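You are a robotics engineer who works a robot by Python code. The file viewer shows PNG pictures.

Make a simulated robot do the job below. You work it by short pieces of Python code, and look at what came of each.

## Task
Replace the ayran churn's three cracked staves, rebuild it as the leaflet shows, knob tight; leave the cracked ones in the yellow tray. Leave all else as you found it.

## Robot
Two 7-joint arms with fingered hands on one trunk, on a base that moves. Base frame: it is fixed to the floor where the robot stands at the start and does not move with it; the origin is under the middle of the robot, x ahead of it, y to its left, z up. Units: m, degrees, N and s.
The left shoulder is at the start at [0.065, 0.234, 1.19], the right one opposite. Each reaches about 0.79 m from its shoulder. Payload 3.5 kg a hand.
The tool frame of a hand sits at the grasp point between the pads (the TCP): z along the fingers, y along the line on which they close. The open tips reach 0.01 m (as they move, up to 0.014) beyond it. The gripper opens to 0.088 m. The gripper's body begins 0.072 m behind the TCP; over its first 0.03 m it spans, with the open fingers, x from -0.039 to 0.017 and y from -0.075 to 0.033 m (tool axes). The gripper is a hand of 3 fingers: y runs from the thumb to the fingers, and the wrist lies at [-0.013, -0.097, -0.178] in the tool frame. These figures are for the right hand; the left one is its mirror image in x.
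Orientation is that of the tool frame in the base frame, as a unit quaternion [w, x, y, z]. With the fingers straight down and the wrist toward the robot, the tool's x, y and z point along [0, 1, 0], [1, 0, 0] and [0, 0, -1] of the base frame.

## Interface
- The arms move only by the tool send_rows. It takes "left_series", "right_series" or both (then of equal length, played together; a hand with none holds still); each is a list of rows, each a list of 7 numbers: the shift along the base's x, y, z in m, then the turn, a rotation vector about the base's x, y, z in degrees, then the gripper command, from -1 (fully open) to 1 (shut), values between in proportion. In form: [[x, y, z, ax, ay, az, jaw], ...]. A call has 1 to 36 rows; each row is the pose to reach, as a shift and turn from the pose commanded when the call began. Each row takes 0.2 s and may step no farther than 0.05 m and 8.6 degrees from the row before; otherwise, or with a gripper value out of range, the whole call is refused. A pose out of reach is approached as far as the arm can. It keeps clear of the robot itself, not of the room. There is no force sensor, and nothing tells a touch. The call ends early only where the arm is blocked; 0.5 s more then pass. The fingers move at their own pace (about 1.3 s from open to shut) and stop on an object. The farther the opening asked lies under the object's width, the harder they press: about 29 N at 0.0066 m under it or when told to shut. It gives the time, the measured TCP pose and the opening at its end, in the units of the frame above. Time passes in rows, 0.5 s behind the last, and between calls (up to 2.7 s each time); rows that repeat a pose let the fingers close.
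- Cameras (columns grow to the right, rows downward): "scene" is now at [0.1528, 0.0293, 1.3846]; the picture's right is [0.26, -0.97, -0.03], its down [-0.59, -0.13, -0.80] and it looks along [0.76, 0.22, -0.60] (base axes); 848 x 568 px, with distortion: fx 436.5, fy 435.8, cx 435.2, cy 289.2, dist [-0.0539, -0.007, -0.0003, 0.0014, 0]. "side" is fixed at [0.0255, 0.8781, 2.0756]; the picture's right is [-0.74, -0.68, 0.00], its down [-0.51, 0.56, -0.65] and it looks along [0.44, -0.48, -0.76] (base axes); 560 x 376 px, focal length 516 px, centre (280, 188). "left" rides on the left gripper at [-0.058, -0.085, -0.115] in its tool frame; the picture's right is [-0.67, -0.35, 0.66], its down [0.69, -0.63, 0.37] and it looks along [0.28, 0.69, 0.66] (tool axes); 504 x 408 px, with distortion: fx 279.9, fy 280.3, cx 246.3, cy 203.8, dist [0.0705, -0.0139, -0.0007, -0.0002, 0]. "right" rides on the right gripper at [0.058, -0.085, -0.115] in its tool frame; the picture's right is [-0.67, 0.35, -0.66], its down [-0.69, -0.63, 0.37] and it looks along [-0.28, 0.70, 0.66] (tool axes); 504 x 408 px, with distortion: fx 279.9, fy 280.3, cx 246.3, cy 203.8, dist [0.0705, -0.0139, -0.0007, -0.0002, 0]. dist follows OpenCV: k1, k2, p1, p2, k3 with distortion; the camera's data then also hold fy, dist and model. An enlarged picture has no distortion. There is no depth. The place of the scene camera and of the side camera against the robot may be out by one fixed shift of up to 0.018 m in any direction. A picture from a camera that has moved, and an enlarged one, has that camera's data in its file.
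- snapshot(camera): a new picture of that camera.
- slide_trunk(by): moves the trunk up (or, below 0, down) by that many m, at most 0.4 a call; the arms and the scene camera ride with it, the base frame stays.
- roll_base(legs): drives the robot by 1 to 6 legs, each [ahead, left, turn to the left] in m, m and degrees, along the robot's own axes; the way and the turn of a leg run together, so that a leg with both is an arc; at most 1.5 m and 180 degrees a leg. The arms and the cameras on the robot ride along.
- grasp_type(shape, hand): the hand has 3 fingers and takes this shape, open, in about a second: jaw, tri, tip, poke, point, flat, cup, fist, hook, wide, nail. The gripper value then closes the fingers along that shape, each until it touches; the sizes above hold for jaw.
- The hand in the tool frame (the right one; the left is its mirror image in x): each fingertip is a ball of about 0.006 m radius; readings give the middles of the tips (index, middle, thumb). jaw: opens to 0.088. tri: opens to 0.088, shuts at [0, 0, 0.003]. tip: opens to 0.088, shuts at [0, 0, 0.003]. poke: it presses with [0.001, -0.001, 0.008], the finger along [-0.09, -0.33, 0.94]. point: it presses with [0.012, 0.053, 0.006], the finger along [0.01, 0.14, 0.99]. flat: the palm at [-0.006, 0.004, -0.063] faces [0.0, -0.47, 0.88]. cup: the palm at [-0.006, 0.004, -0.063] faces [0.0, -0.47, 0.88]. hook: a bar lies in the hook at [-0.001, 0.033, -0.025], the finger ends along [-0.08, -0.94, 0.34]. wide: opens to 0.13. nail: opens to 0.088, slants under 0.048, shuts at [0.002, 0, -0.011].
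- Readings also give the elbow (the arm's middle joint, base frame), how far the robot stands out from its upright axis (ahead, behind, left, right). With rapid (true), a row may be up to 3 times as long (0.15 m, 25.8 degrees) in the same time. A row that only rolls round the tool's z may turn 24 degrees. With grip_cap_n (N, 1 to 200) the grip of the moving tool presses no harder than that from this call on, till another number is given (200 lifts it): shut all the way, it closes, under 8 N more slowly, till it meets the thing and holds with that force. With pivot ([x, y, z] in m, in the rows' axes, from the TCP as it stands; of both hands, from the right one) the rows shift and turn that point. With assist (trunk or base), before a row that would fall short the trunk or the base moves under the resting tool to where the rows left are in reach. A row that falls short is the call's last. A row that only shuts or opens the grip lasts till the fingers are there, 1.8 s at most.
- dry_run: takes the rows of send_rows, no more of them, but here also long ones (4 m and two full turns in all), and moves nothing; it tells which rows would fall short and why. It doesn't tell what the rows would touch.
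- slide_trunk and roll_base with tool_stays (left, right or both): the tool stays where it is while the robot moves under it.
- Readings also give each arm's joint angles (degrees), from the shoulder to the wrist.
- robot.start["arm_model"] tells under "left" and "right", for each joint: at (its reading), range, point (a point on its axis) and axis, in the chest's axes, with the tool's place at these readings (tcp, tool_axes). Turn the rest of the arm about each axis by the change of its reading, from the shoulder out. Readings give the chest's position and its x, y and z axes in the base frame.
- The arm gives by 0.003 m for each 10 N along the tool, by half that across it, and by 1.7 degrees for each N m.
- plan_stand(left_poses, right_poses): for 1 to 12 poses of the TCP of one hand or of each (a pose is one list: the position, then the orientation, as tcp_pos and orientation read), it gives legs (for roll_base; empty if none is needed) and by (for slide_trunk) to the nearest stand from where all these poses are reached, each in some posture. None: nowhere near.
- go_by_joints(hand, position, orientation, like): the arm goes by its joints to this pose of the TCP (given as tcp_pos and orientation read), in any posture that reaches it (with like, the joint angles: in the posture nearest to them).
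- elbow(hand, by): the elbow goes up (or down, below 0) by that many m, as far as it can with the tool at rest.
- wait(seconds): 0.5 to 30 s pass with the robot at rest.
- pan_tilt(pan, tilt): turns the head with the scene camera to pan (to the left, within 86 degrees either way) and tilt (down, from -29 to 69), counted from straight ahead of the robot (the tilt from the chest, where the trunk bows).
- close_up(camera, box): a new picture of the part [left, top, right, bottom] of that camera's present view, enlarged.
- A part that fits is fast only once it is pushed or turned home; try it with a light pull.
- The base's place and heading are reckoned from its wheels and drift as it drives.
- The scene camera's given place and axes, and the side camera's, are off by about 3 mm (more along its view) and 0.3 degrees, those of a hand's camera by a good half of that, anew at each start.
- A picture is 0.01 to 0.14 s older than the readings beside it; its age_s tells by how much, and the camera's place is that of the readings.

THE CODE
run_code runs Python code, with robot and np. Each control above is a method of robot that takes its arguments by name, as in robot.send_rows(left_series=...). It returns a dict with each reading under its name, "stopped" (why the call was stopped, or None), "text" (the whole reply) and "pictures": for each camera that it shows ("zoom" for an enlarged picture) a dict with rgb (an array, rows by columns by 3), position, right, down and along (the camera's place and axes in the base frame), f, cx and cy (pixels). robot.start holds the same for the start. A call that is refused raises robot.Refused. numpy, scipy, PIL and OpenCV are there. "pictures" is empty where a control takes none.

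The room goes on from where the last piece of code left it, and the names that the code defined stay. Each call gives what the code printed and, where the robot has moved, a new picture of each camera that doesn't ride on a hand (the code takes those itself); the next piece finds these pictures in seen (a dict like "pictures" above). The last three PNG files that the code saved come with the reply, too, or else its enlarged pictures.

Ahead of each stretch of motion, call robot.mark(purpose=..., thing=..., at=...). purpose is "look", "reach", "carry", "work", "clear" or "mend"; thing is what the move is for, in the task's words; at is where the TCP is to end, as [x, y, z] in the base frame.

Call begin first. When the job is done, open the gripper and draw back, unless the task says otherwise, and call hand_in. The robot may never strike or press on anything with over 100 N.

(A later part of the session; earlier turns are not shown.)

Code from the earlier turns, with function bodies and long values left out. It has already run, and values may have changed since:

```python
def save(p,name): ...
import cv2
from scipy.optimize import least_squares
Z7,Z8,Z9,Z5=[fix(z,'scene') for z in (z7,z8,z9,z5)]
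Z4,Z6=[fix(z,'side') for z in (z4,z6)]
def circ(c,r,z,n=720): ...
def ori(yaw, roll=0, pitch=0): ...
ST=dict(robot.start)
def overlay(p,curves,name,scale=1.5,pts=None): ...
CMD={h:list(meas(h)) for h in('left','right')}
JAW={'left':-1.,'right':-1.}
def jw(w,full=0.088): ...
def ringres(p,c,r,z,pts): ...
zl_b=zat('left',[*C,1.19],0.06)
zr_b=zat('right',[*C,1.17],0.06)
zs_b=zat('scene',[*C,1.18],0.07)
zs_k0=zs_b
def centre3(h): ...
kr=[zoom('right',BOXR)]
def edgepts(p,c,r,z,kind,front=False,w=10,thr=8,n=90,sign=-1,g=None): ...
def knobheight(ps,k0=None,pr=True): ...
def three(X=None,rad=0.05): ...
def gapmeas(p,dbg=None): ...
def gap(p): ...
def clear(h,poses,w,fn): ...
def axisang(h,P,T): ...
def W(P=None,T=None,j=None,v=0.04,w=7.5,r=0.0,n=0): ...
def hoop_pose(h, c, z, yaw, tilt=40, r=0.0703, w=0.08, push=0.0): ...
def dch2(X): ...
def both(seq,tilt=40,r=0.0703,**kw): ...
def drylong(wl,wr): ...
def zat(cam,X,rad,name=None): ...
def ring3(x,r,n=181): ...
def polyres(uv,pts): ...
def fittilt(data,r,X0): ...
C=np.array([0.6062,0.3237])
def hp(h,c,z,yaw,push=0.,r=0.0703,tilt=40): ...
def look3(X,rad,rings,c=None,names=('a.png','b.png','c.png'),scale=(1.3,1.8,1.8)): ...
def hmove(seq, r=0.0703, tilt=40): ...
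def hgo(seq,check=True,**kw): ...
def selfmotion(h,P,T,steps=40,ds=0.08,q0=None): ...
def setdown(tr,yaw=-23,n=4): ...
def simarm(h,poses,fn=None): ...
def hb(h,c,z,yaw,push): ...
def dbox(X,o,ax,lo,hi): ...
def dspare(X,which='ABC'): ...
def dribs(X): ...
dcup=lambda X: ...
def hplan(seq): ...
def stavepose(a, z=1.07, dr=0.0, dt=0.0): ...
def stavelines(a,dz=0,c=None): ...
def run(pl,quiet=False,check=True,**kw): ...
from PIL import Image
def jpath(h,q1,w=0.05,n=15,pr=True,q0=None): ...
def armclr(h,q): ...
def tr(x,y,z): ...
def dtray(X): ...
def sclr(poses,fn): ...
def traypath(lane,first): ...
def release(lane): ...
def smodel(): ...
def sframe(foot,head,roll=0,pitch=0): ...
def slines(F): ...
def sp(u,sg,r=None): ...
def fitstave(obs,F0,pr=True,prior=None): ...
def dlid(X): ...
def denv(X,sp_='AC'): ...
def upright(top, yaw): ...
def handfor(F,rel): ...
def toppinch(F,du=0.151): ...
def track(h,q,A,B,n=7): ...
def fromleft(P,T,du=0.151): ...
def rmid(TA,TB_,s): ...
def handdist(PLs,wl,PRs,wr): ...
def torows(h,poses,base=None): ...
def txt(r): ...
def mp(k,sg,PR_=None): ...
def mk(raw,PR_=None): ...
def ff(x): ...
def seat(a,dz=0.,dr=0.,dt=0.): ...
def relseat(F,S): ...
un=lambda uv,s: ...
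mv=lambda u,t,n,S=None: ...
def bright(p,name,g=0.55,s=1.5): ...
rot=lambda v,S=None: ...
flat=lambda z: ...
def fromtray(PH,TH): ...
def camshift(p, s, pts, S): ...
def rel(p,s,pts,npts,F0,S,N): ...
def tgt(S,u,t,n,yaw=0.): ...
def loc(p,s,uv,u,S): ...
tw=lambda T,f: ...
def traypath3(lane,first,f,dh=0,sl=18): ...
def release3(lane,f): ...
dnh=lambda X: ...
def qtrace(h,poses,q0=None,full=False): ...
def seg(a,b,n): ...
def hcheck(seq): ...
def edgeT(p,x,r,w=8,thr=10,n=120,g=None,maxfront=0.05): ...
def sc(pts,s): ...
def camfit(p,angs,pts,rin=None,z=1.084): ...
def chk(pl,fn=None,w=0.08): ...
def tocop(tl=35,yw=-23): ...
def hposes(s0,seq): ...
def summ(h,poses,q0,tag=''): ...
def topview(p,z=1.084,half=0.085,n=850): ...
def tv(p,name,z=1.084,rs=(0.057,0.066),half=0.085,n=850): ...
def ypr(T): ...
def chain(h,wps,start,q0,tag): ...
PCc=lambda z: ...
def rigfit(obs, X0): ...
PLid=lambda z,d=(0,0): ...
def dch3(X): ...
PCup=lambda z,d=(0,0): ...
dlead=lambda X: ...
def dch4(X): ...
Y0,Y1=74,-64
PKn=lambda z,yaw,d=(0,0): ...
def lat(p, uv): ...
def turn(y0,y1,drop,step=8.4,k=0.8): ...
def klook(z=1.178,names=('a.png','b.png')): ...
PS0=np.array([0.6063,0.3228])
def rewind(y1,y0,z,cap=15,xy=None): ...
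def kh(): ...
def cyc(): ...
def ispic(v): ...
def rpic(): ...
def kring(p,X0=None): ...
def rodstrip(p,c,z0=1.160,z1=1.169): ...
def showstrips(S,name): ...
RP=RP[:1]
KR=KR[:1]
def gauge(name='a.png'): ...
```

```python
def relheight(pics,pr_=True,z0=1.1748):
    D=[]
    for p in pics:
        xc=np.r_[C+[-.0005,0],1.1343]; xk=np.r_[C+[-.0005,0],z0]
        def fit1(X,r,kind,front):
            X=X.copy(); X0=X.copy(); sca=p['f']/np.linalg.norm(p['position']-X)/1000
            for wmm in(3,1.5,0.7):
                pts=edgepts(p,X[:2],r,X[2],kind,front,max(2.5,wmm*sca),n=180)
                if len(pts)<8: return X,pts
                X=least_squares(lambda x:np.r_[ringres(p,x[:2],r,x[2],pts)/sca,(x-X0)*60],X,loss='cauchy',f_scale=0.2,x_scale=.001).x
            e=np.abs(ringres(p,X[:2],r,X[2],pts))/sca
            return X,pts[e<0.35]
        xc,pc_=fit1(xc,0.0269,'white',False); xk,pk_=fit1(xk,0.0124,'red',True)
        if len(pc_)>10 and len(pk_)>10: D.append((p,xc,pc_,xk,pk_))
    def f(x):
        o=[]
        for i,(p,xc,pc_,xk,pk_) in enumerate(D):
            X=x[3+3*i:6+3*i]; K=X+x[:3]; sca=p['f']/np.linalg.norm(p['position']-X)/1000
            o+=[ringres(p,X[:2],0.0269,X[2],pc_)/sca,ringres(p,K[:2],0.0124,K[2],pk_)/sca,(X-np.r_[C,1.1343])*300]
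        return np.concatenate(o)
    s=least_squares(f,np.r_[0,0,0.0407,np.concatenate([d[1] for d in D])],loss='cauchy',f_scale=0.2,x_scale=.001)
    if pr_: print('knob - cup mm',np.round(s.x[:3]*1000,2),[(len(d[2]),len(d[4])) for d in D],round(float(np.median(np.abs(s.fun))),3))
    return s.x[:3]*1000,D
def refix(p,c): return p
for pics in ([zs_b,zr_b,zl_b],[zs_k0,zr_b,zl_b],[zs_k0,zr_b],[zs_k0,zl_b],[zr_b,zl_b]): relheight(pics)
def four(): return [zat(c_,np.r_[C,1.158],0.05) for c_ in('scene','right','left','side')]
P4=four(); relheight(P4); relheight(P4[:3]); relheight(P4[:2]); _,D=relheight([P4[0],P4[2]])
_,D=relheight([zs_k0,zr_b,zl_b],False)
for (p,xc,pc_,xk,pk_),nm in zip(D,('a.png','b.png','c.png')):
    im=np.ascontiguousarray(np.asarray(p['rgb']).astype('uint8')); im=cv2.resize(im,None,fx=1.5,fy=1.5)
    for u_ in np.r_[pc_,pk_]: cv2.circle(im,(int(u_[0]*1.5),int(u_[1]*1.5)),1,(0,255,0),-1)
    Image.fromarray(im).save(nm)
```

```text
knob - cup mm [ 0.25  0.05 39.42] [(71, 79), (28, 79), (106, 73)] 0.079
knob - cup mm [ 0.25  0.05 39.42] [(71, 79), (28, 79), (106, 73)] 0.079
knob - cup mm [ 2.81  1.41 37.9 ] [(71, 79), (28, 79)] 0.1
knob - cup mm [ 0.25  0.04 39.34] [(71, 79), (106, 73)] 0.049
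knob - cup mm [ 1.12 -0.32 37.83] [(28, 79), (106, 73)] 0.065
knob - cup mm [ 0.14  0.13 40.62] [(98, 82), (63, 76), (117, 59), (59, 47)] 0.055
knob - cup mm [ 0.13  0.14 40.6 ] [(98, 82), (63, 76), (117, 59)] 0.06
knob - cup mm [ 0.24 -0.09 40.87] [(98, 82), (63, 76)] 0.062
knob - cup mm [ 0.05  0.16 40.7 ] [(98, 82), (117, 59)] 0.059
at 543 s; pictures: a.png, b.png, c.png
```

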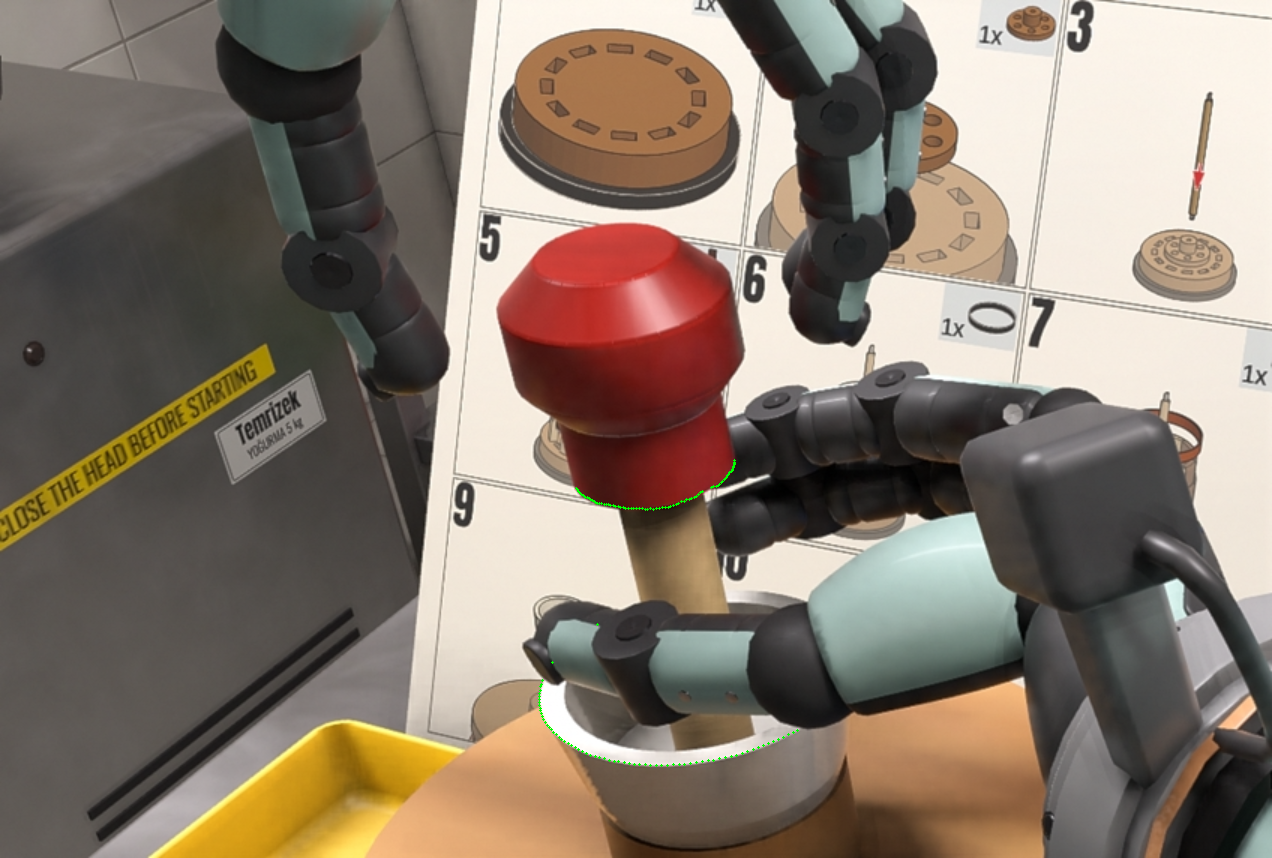

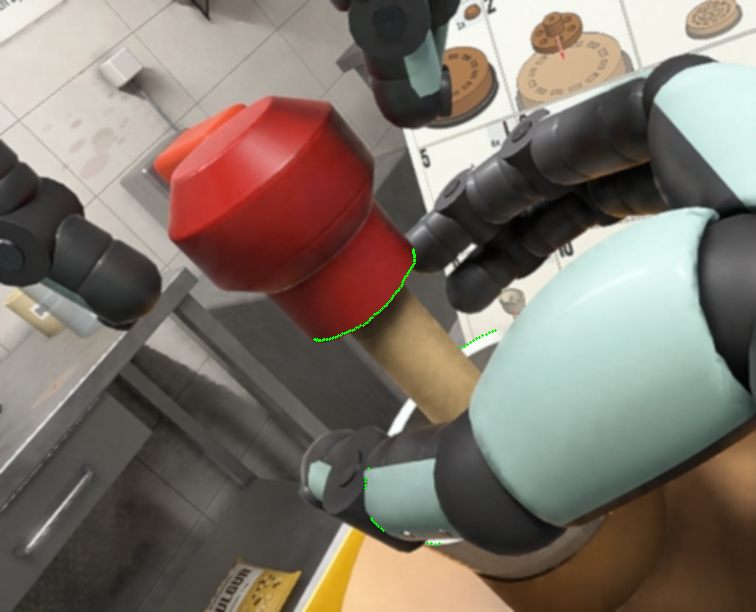

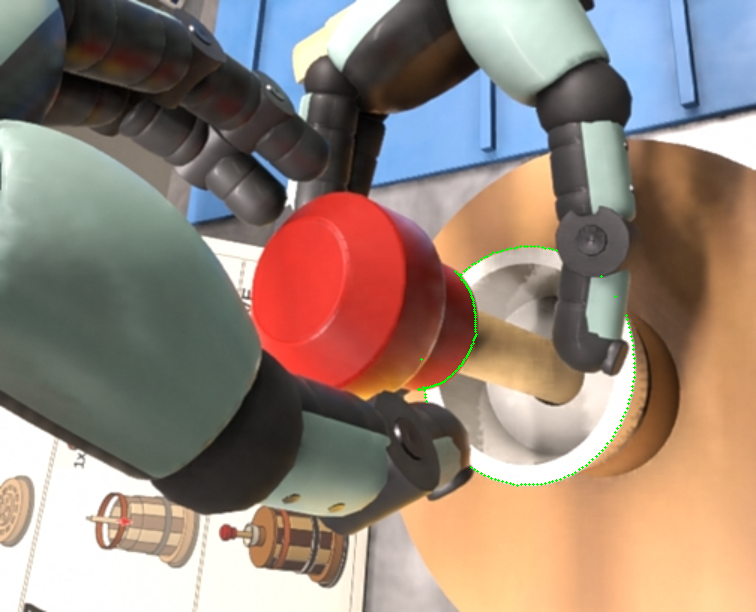

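```python
def rewind2(y1,y0,z,xy=None,ropen=True):
    j=jw(0.049); P=np.r_[PS0 if xy is None else xy,z]; ya=y1+8; n=int(np.ceil(abs(y0-ya)/19))
    rows=[(CMD['left'][0],CMD['left'][1],j),(P,ori(ya),j)]+[(P,ori(ya+(y0-ya)*(i+1)/n),j) for i in range(n)]
    pl={'left':rows}
    if ropen: pl['right']=[(CMD['right'][0],CMD['right'][1],jw(0.022))]*len(rows)
    run(pl)
rewind2(Y1,Y0,1.2005,xy=PS0+[0.0004,-0.0003])
P4=four(); relheight(P4); relheight(P4[:3]); _,D=relheight([P4[0],P4[2]])
for p,nm in zip(P4,('a.png','b.png','c.png')): save(p,nm)
```

```text
left P [0.6046 0.3252 1.201 ] err mm [-2.1  2.7  0.5] deg [0.2 0.1 0.4] w 0.049 q [146.3, 61.0, -119.9, 102.2, 148.5, -123.9, 168.4] elb [0.3652, 0.4352, 1.4175]
right P [0.607  0.3206 1.1559] err mm [-0.4  0.4 -0.6] deg [-0.3  0.1  0.2] w 0.0216 q [78.6, 17.4, -57.1, 96.4, 32.3, -40.9, 145.4] elb [0.4962, -0.1437, 1.098]
knob - cup mm [-0.26  0.01 40.57] [(95, 81), (61, 78), (53, 71), (128, 75)] 0.066
knob - cup mm [-0.24 -0.29 40.83] [(95, 81), (61, 78), (53, 71)] 0.066
knob - cup mm [-0.18 -0.32 40.89] [(95, 81), (53, 71)] 0.061
at 547 s; pictures: scene, side, a.png, b.png, c.png
```

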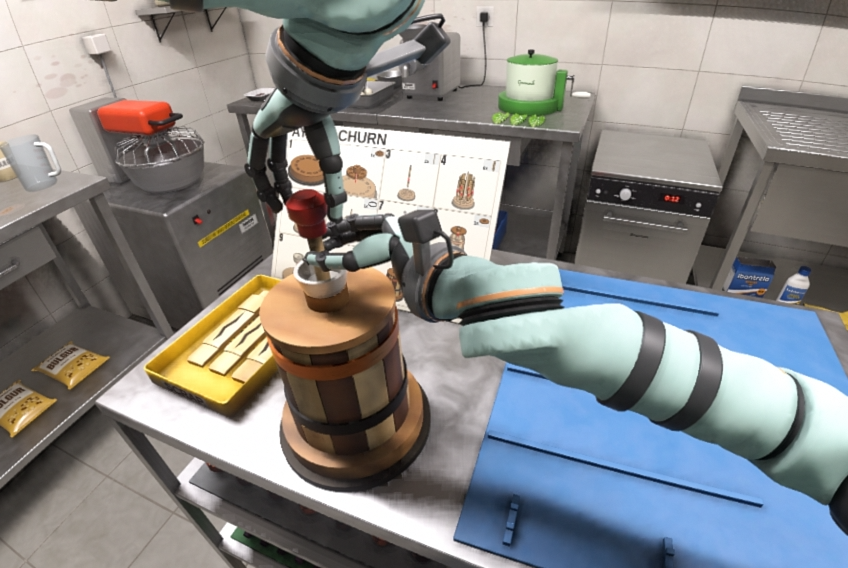

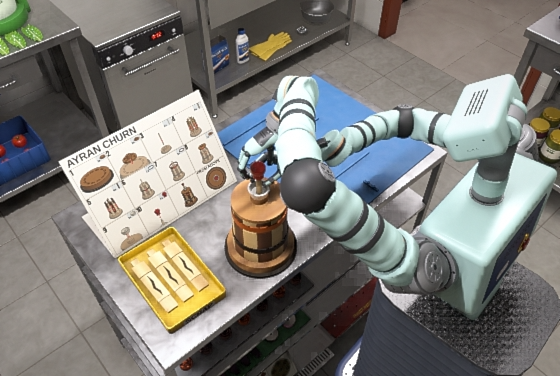

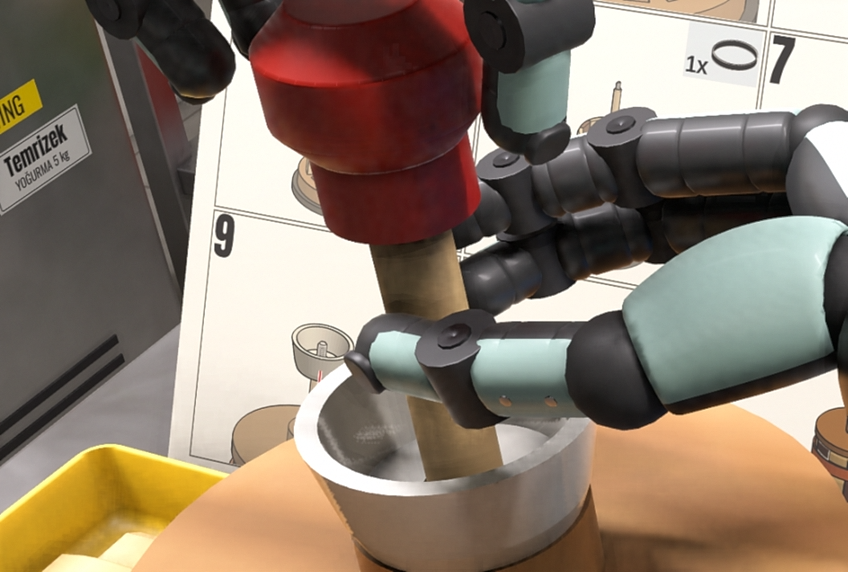

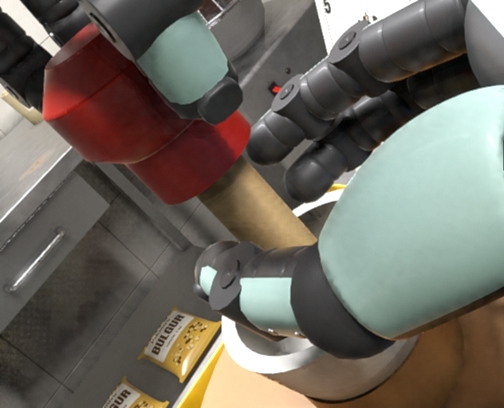

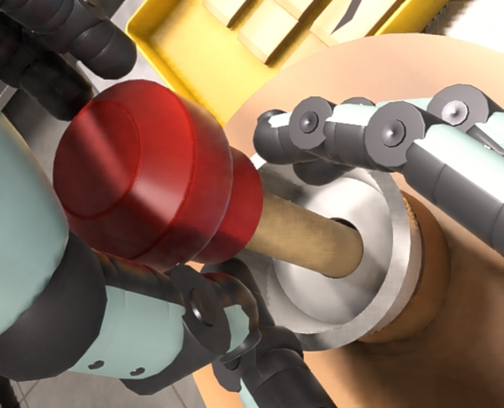

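```python
def pinch(capr,capl):
    run({'right':[(CMD['right'][0],CMD['right'][1],1)]},quiet=True,grip_cap_n=capr)
    run({'left':[(CMD['left'][0],CMD['left'][1],1)]},quiet=True,grip_cap_n=capl); c,rad=centre3('left'); print('grip',c.round(4),round(rad,4),ST['left_width'],'right',ST['right_width'],ST['right_fingertips'])
    if np.abs(c).max()>0.006 or ST['left_width']<0.022 or ST['right_width']<0.005: raise RuntimeError('bad grip')
def g4():
    P4=four(); a=relheight(P4)[0]; b=relheight([P4[0],P4[2]])[0]; return P4
pinch(14,17); g4(); gauge('a.png')
turn(Y0,Y1,0.0014); P4=g4(); gauge('b.png')
```

```text
grip [ 0.003  -0.0013] 0.0219 0.0291 right 0.0046 [[0.0065, 0.0079, 0.004], [-0.0096, 0.0092, 0.0034], [0.0004, -0.0123, 0.0033]]
Traceback (most recent call last):
  File "code255", line 7, in <module>
    pinch(14,17); g4(); gauge('a.png')
    ~~~~~^^^^^^^
  File "code255", line 4, in pinch
    if np.abs(c).max()>0.006 or ST['left_width']<0.022 or ST['right_width']<0.005: raise RuntimeError('bad grip')
                                                                                   ^^^^^^^^^^^^^^^^^^^^^^^^^^^^^^
RuntimeError: bad grip
at 549 s; pictures: scene, side
```

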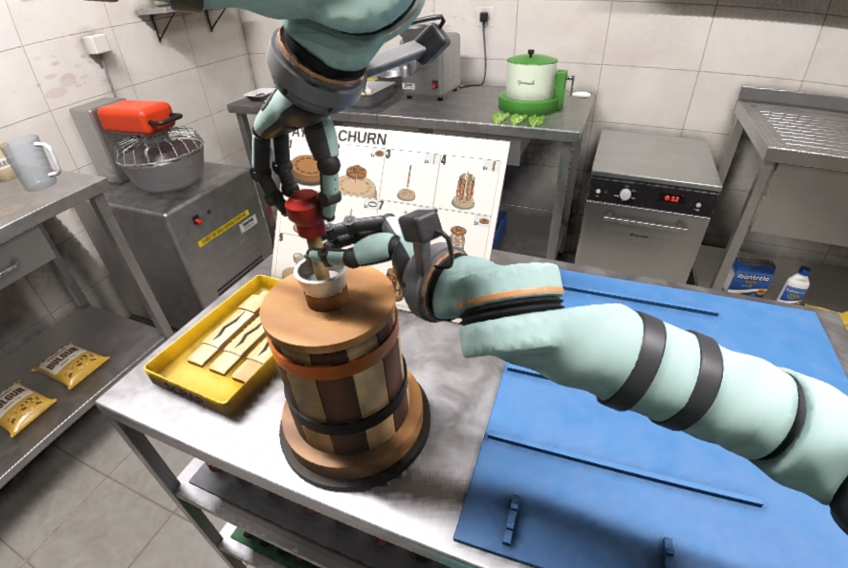

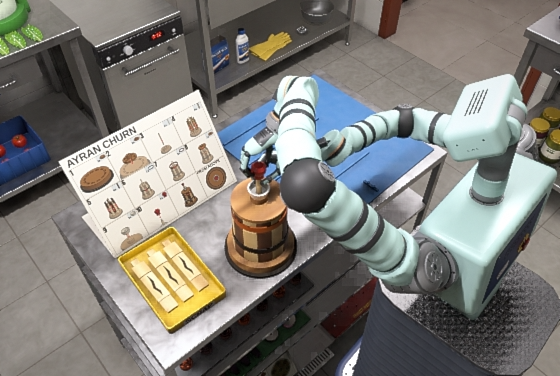

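```python
P4=g4(); gauge('a.png')
save(zat('side',np.r_[C,1.165],0.03),'b.png'); save(zat('scene',np.r_[C,1.17],0.035),'c.png')
```

```text
knob - cup mm [-1.81 -0.18 41.21] [(88, 81), (60, 76), (56, 55), (128, 78)] 0.069
knob - cup mm [-1.68 -0.39 41.3 ] [(88, 81), (56, 55)] 0.076
knob [0.6022 0.3225 1.1762] dz mm -0.57
at 549 s; pictures: a.png, b.png, c.png
```

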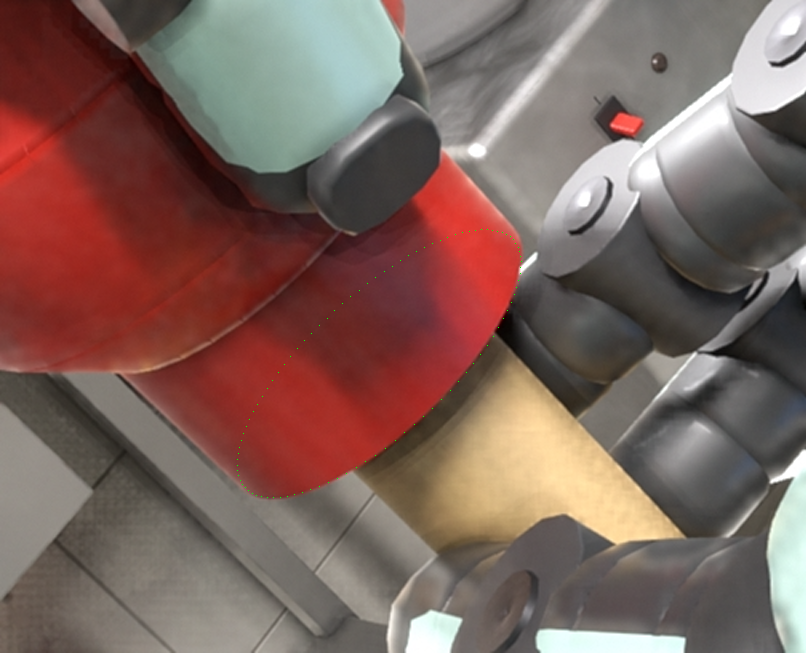

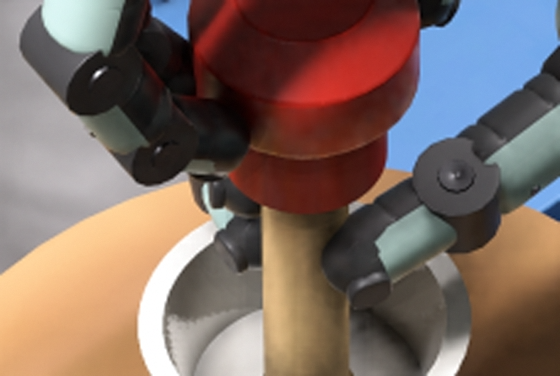

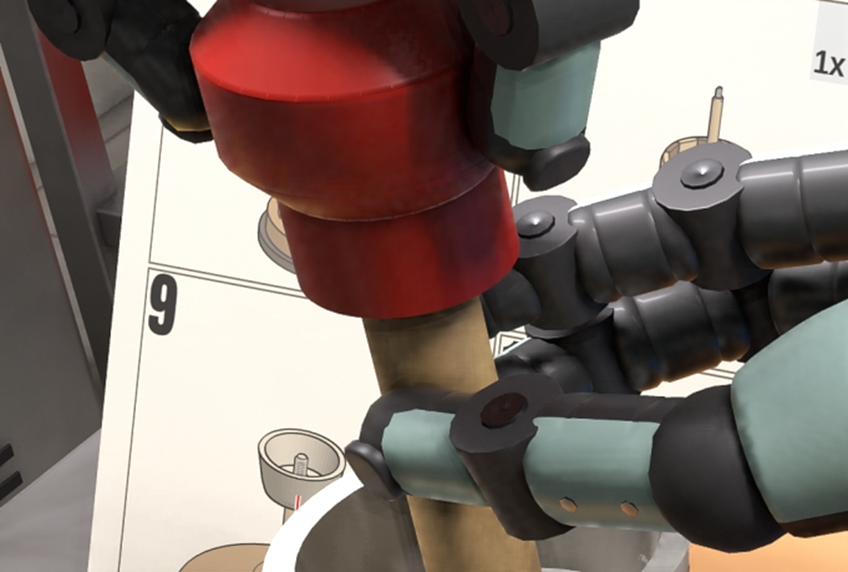

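```python
turn(Y0,Y1,0.0016); P4=g4(); gauge('a.png'); save(zat('scene',np.r_[C,1.17],0.035),'c.png')
```

```text
left P [0.6021 0.3198 1.2004] err mm [-0.2 -0.3  1.5] deg [-0.4 -0.2  0.2] w 0.0258 q [104.2, 87.9, -71.3, 101.0, 152.0, -83.6, -0.8] elb [0.3361, 0.5657, 1.2965]
right P [0.6068 0.323  1.1551] err mm [-0.6  2.8 -1.4] deg [-0.4  0.1  0. ] w 0.0053 q [78.5, 17.3, -57.1, 96.5, 32.1, -41.2, 145.5] elb [0.4976, -0.1451, 1.0975]
end (array([ 0.0017, -0.0011]), np.float64(0.0212704472957608)) [[0.0073, 0.0051, 0.0036], [-0.0092, 0.0084, 0.0026], [0.0022, -0.0129, 0.0022]]
knob - cup mm [-1.07 -0.77 40.36] [(87, 82), (60, 77), (116, 46), (50, 45)] 0.057
knob - cup mm [-1.13 -0.78 40.39] [(87, 82), (116, 46)] 0.056
knob [0.6021 0.3182 1.1763] dz mm -0.48
at 553 s; pictures: scene, side, a.png, c.png
```

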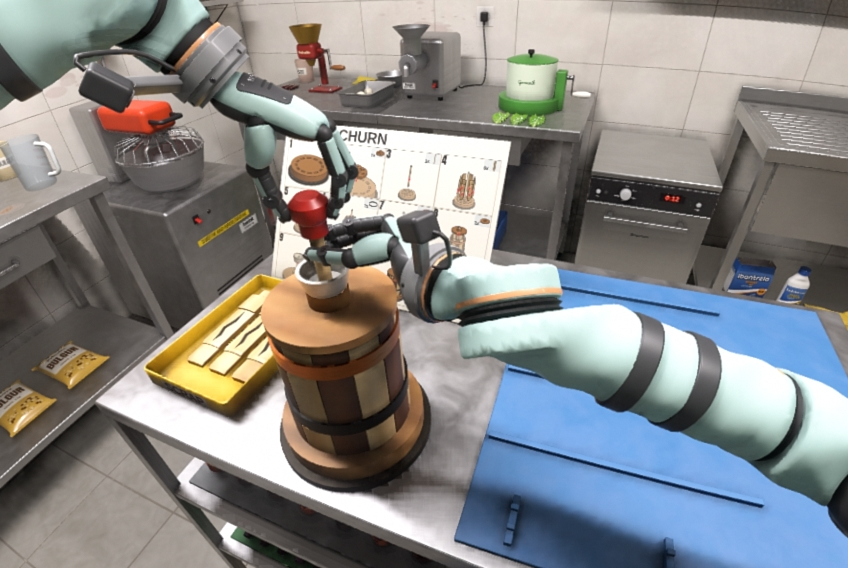

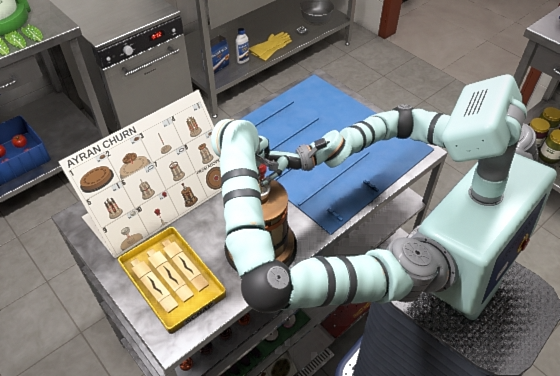

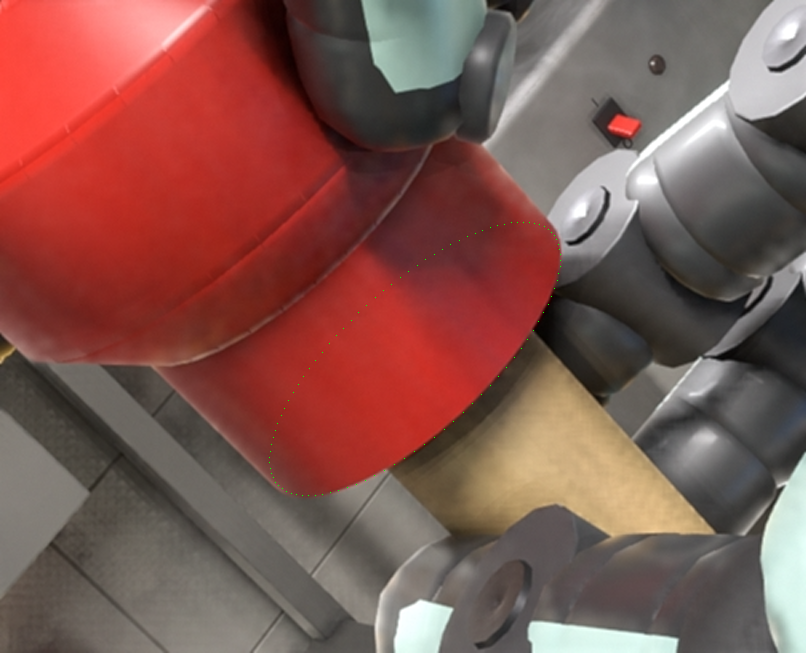

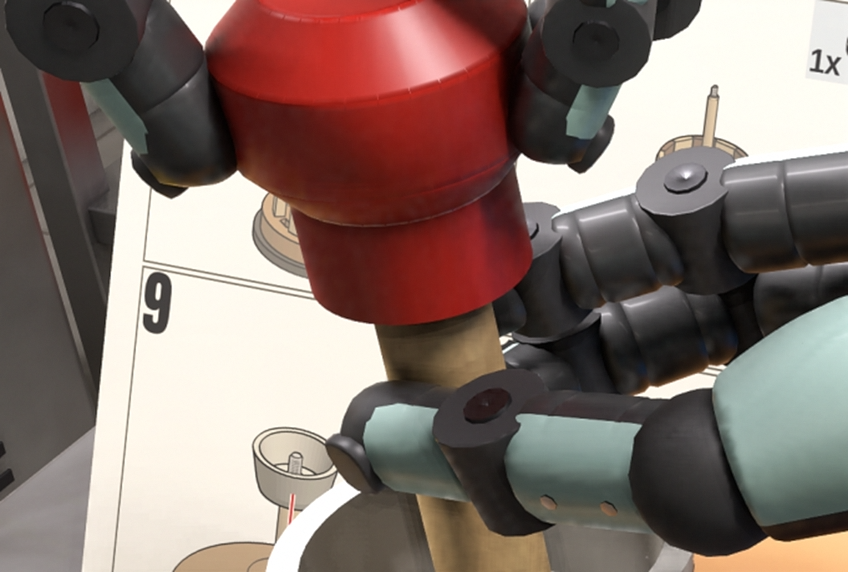

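```python
rewind2(Y1,Y0,1.2005,xy=PS0+[0.0012,-0.0008])
P4=four(); relheight(P4); relheight(P4[:3]); _,D=relheight([P4[0],P4[2]]); _,D=relheight([P4[0],P4[3]]); gauge('a.png')
_,D=relheight(P4,False)
def showD(D,names):
    for (p,xc,pc_,xk,pk_),nm in zip(D,names):
        im=np.ascontiguousarray(np.asarray(p['rgb']).astype('uint8')); im=cv2.resize(im,None,fx=1.5,fy=1.5)
        for u_ in np.r_[pc_,pk_]: cv2.circle(im,(int(u_[0]*1.5+.25),int(u_[1]*1.5+.25)),1,(0,255,0),-1)
        if nm: Image.fromarray(im).save(nm)
showD(D,('b.png',None,None,'c.png'))
```

```text
left P [0.6071 0.3225 1.1999] err mm [-0.4  0.5 -0.6] deg [0.2 0.1 0.3] w 0.0486 q [145.3, 61.2, -118.5, 101.9, 148.8, -125.4, 169.3] elb [0.3676, 0.4352, 1.4177]
right P [0.6068 0.3196 1.1555] err mm [-0.6 -0.6 -1. ] deg [-0.3  0.1  0.2] w 0.0224 q [78.6, 17.4, -57.1, 96.4, 32.3, -40.9, 145.4] elb [0.4938, -0.1464, 1.1003]
knob - cup mm [-0.09 -0.02 40.34] [(91, 81), (59, 78), (56, 72), (130, 75)] 0.059
knob - cup mm [-0.05 -0.18 40.51] [(91, 81), (59, 78), (56, 72)] 0.067
knob - cup mm [ 0.03 -0.24 40.55] [(91, 81), (56, 72)] 0.056
knob - cup mm [-0.16  0.04 40.43] [(91, 81), (130, 75)] 0.052
knob [0.6024 0.3195 1.1764] dz mm -0.34
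at 557 s; pictures: scene, side, a.png, b.png, c.png
```

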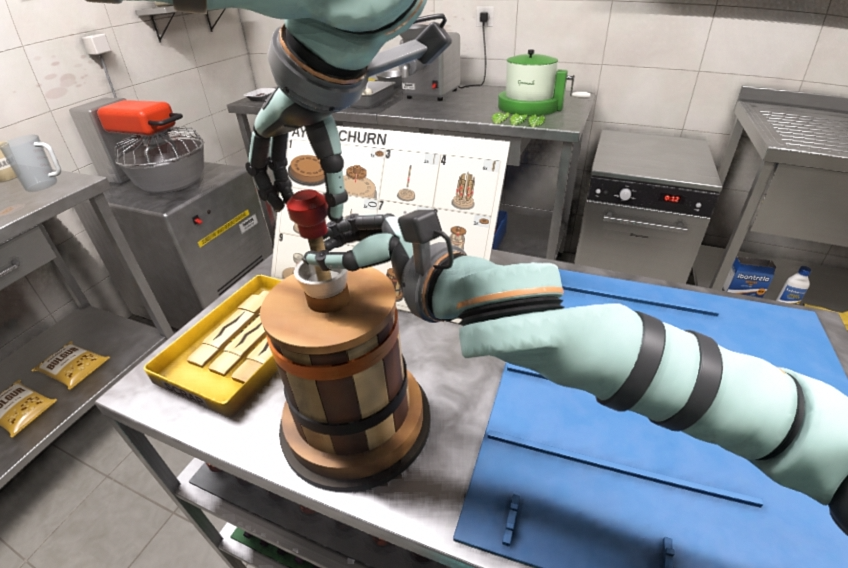

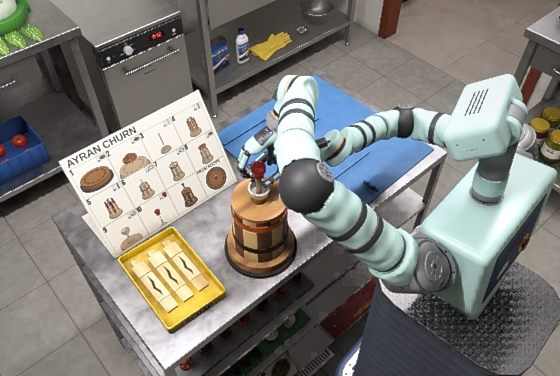

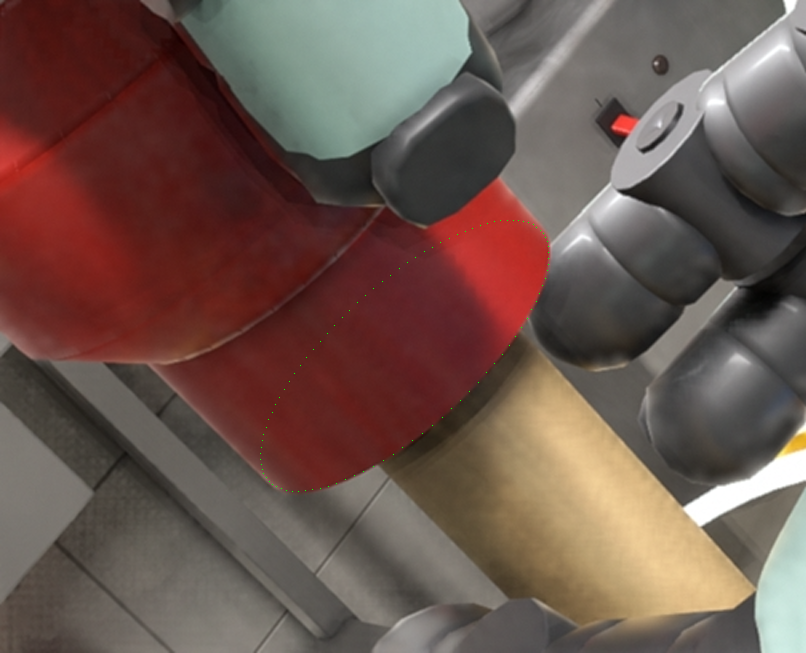

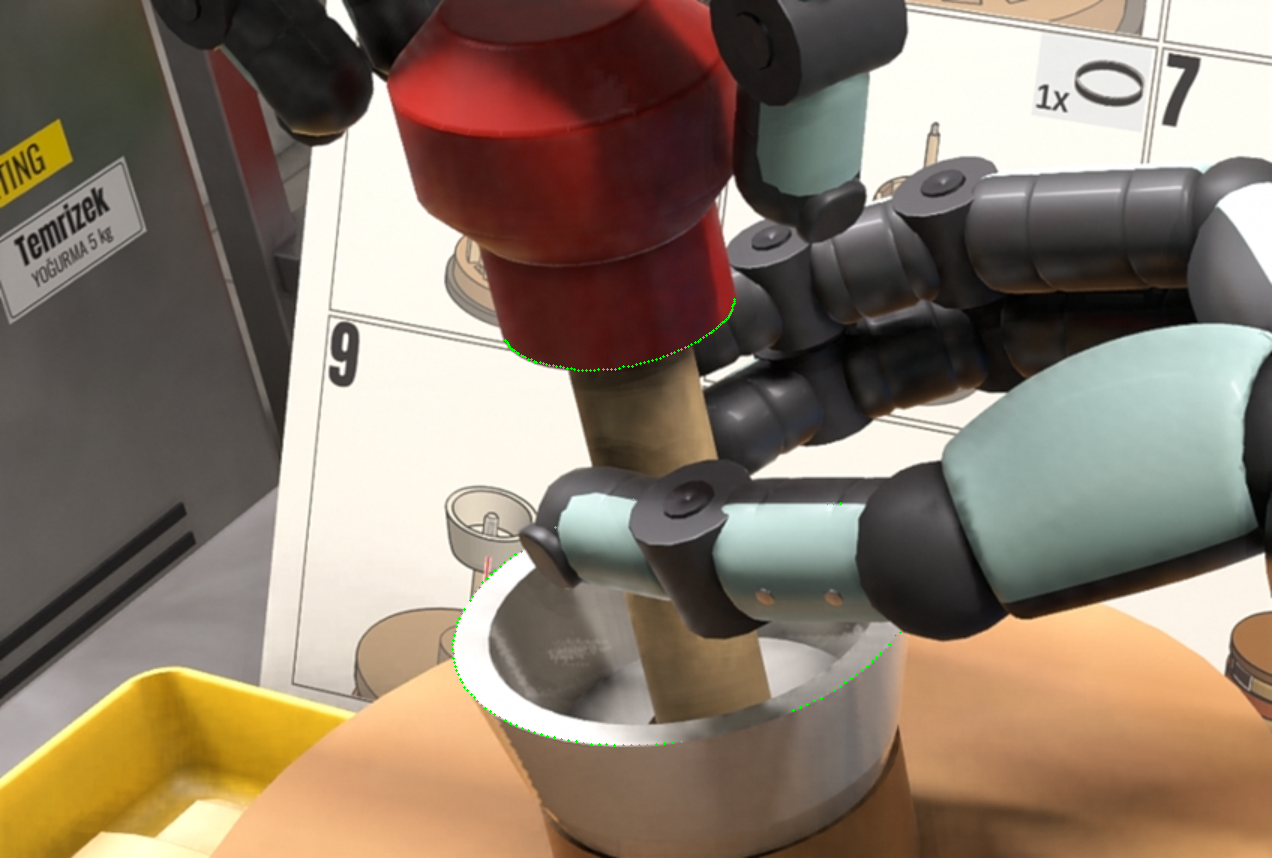

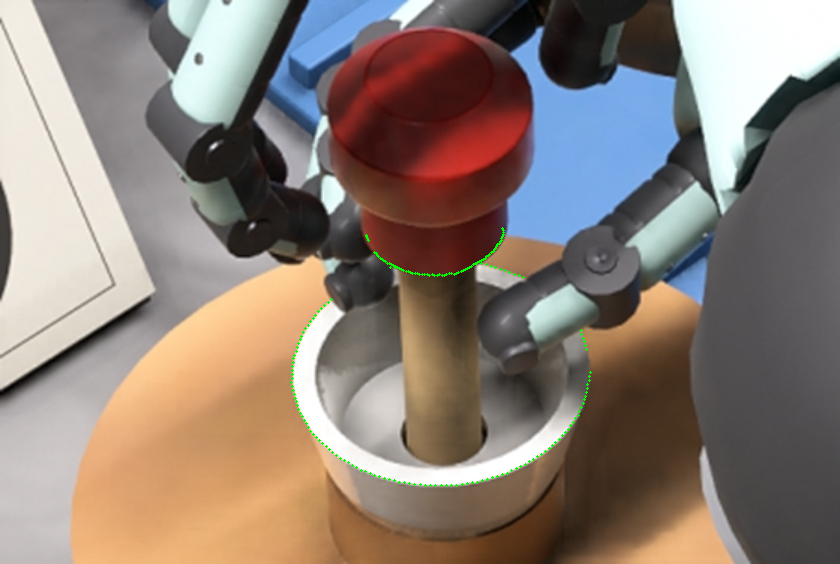

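```python
print('knobheight on start pictures'); knobheight([zs_b,zr_b,zl_b]); knobheight([zs_b,zl_b])
print('now'); knobheight(P4[:3]); knobheight([P4[0],P4[2]])
for nm in ('zs_b','zs_k1','zs_k2','zs_k3','zs_k4','zs_k5','zs_k6','zs_k7','zs_k8','zs_k9','t0s','t1s'):
    try: print(nm,end=' '); relheight([globals()[nm]])
    except Exception as e: print('fail',e)
print('now'); relheight([P4[0]]); relheight([P4[2]]); relheight([P4[3]]); relheight([zl_b])
def sheet(names,fn):
    ims=[cv2.resize(np.asarray(globals()[n]['rgb']).astype('uint8'),(420,284)) for n in names]
    while len(ims)%3: ims.append(np.zeros_like(ims[0]))
    Image.fromarray(np.vstack([np.hstack(ims[i:i+3]) for i in range(0,len(ims),3)])).save(fn)
sheet(['zs_k1','zs_k2','zs_k3','zs_k4','zs_k5','zs_k6','zs_k7','zs_k8','zs_k9','t0s','t1s','za'],'a.png'); sheet(['z7','z8','z9','z10','z12','z13','z14','zb','z4'],'b.png')
```

```text
knobheight on start pictures
neck (array([0.6071, 0.3232, 1.1754]), [19, 39, 37], 0.14) cup (array([0.6078, 0.3227, 1.1348]), [15, 19, 61], 0.15) height mm 40.65
neck (array([0.6075, 0.323 , 1.1749]), [28, 37], 0.16) cup (array([0.6081, 0.3226, 1.134 ]), [18, 61], 0.08) height mm 40.87
now
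neck (array([0.6051, 0.3237, 1.1747]), [41, 39, 15], 0.11) cup (array([0.6073, 0.3252, 1.1323]), [46, 12, 15], 0.06) height mm 42.38
neck (array([0.6055, 0.3237, 1.1744]), [41, 21], 0.12) cup (array([0.6073, 0.3252, 1.1323]), [47, 15], 0.06) height mm 42.09
zs_b knob - cup mm [-8.36 -5.84 45.54] [(71, 79)] 0.063
zs_k1 knob - cup mm [-9.72 -7.08 47.09] [(99, 82)] 0.058
zs_k2 knob - cup mm [-14.84 -11.42  49.77] [(33, 82)] 0.069
zs_k3 knob - cup mm [-19.09 -12.88  54.13] [(38, 79)] 0.065
zs_k4 knob - cup mm [-14.87 -16.42  52.76] [(32, 80)] 0.128
zs_k5 knob - cup mm [-8.09 -3.45 46.39] [(81, 79)] 0.049
zs_k6 knob - cup mm [-5.39 -3.79 45.01] [(80, 78)] 0.058
zs_k7 knob - cup mm [-9.88 -8.32 47.66] [(99, 82)] 0.059
zs_k8 knob - cup mm [-6.96 -6.27 47.19] [(101, 77)] 0.056
zs_k9 knob - cup mm [ -2.97 -11.38  47.15] [(23, 81)] 0.063
t0s knob - cup mm [ -7.57 -12.5   54.21] [(25, 82)] 0.061
t1s fail need at least one array to concatenate
now
knob - cup mm [-10.51  -7.14  47.76] [(91, 81)] 0.045
knob - cup mm [ 0.28 -0.89 41.43] [(56, 72)] 0.045
knob - cup mm [-0.68  0.53 41.13] [(130, 75)] 0.019
knob - cup mm [-0.8   0.52 41.13] [(106, 73)] 0.023
at 557 s; pictures: a.png, b.png
```

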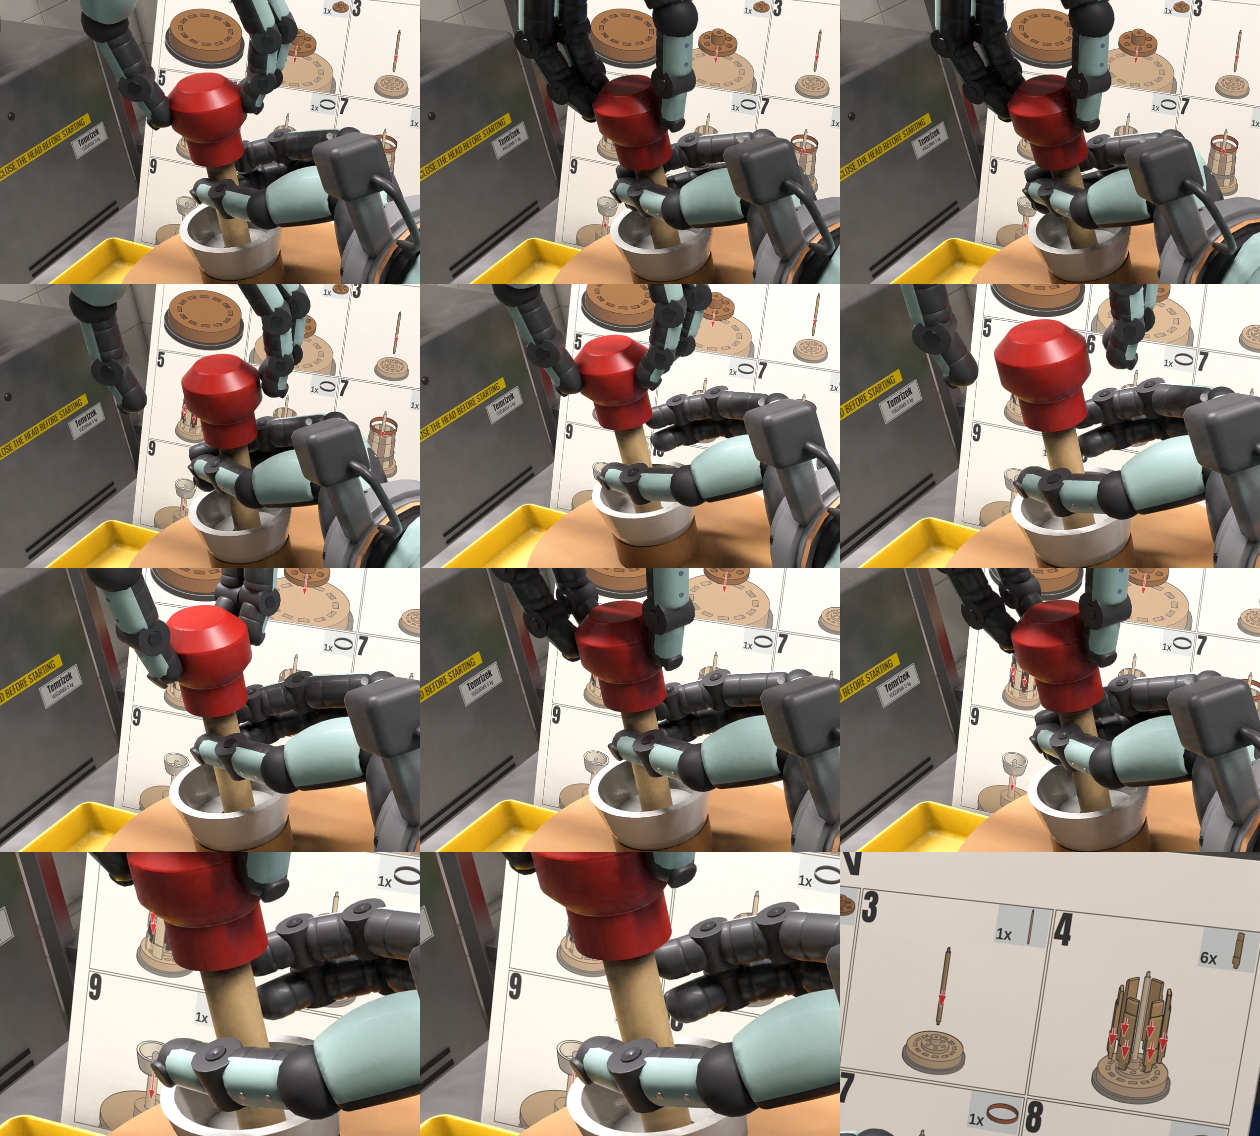

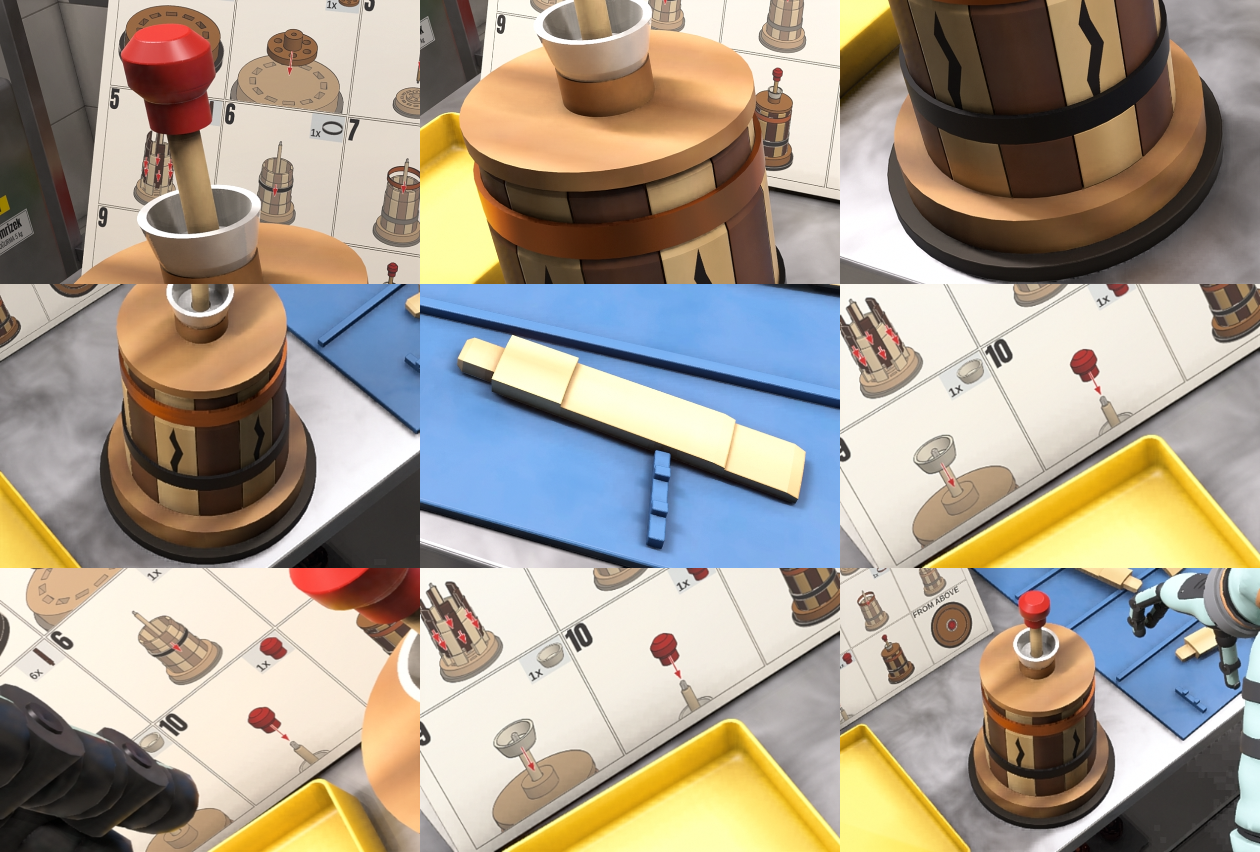

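```python
def relh2(pics,coax=False,tag=''):
    _,D=relheight(pics,False)
    def f(x):
        o=[x[:2]*(1e5 if coax else 50)]
        for i,(p,xc,pc_,xk,pk_) in enumerate(D):
            X=x[3+5*i:6+5*i]; rc,rk=x[6+5*i:8+5*i]; K=X+x[:3]; sca=p['f']/np.linalg.norm(p['position']-X)/1000
            o+=[ringres(p,X[:2],rc,X[2],pc_)/sca,ringres(p,K[:2],rk,K[2],pk_)/sca,(X-np.r_[C,1.1343])*500]
        return np.concatenate(o)
    x0=np.r_[0,0,0.0405,np.concatenate([np.r_[C,1.1343,0.0269,0.0125] for d in D])]
    s=least_squares(f,x0,loss='soft_l1',f_scale=0.3,x_scale=.001); s=least_squares(f,s.x,loss='cauchy',f_scale=0.15,x_scale=.001)
    print(tag,'knob - cup mm',np.round(s.x[:3]*1000,2),'radii',np.round(s.x[3:].reshape(-1,5)[:,3:].ravel()*1000,2),round(float(np.median(np.abs(s.fun))),3)); return s.x[:3]*1000
for nm in('Z7','Z4','zs_b','zl_b'): relh2([globals()[nm]],True,nm)
relh2([Z7,Z4],False,'start scene+side'); relh2([zs_b,zl_b],False,'start scene+left')
relh2(P4,False,'now all'); relh2([P4[0],P4[3]],False,'now scene+side'); relh2([P4[0],P4[2]],False,'now scene+left')
for i in range(4): relh2([P4[i]],True,'now coax %d'%i)
```

```text
Z7 knob - cup mm [-0.   0.  38.1] radii [27.13 13.14] 0.121
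Z4 knob - cup mm [-0.   -0.   40.09] radii [27.14 12.02] 0.04
zs_b knob - cup mm [ 0.   -0.   39.92] radii [27.03 12.73] 0.08
zl_b knob - cup mm [ 0.    0.   39.77] radii [26.88 12.5 ] 0.052
start scene+side knob - cup mm [ 0.69 -0.77 38.92] radii [27.95 13.38 27.14 12.03] 0.036
start scene+left knob - cup mm [ 0.57 -0.09 39.86] radii [26.72 12.73 27.35 12.83] 0.038
now all knob - cup mm [-0.02 -0.08 40.76] radii [26.82 12.76 27.   12.69 27.21 12.66 27.12 12.7 ] 0.044
now scene+side knob - cup mm [ 0.06 -0.11 40.72] radii [26.78 12.75 27.12 12.74] 0.035
now scene+left knob - cup mm [ 0.04 -0.21 40.85] radii [26.75 12.78 27.05 12.61] 0.042
now coax 0 knob - cup mm [ 0.   -0.   40.77] radii [26.86 12.79] 0.06
now coax 1 knob - cup mm [-0.    0.   41.02] radii [27.19 12.8 ] 0.053
now coax 2 knob - cup mm [-0.   -0.   40.16] radii [26.87 12.51] 0.041
now coax 3 knob - cup mm [-0.   -0.   40.59] radii [27.13 12.58] 0.02
at 557 s; pictures: none, as the robot has not moved
```

```python
def pinch(capr,capl,dy=0):
    P=CMD['right'][0]+[0,dy,0]; rows=([(P,CMD['right'][1],JAW['right'])] if dy else [])+[(P,CMD['right'][1],1)]
    run({'right':rows},quiet=True,grip_cap_n=capr)
    run({'left':[(CMD['left'][0],CMD['left'][1],1)]},quiet=True,grip_cap_n=capl); c,rad=centre3('left'); t=np.array(ST['right_fingertips'])
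    print('grip',c.round(4),round(rad,4),ST['left_width'],'right',ST['right_width'],ST['right_fingertips'])
    if np.abs(c).max()>0.006 or ST['left_width']<0.022 or t[:2,1].mean()-t[2,1]<0.017: raise RuntimeError('bad grip')
pinch(18,20,-0.0016); gauge('a.png')
turn(Y0,Y1,0.0014); gauge('b.png'); P4=four(); relh2(P4); relh2([P4[0],P4[2]]); save(zat('scene',np.r_[C,1.17],0.035),'c.png')
```

```text
grip [ 0.0032 -0.0009] 0.0218 0.0291 right 0.008 [[0.0058, 0.0096, 0.0027], [-0.0096, 0.0095, 0.0032], [0.0, -0.0113, 0.0021]]
knob [0.6039 0.322  1.1754] dz mm -1.4
left P [0.6041 0.3236 1.2015] err mm [1.2 3.4 2.4] deg [ 0.1 -0.3  0.1] w 0.0256 q [102.5, 87.6, -69.0, 100.3, 151.7, -85.1, -0.5] elb [0.3384, 0.5632, 1.2957]
right P [0.6083 0.3158 1.1572] err mm [ 0.9 -2.8  0.7] deg [-0.3  0.3 -0.1] w 0.0081 q [78.3, 18.3, -57.0, 97.2, 32.6, -41.0, 145.4] elb [0.4948, -0.1505, 1.1004]
end (array([ 0.0026, -0.0024]), np.float64(0.021192482313108944)) [[0.005, 0.005, 0.002], [-0.0082, 0.0081, 0.0016], [0.0007, -0.0084, 0.002]]
knob [0.6016 0.3291 1.1748] dz mm -1.99
 knob - cup mm [-1.3   0.25 40.25] radii [26.86 12.45 27.1  12.31 26.88 12.77 26.95 12.4 ] 0.046
 knob - cup mm [-1.14  0.25 40.09] radii [26.79 12.39 26.87 12.83] 0.036
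at 563 s; pictures: scene, side, a.png, b.png, c.png
```

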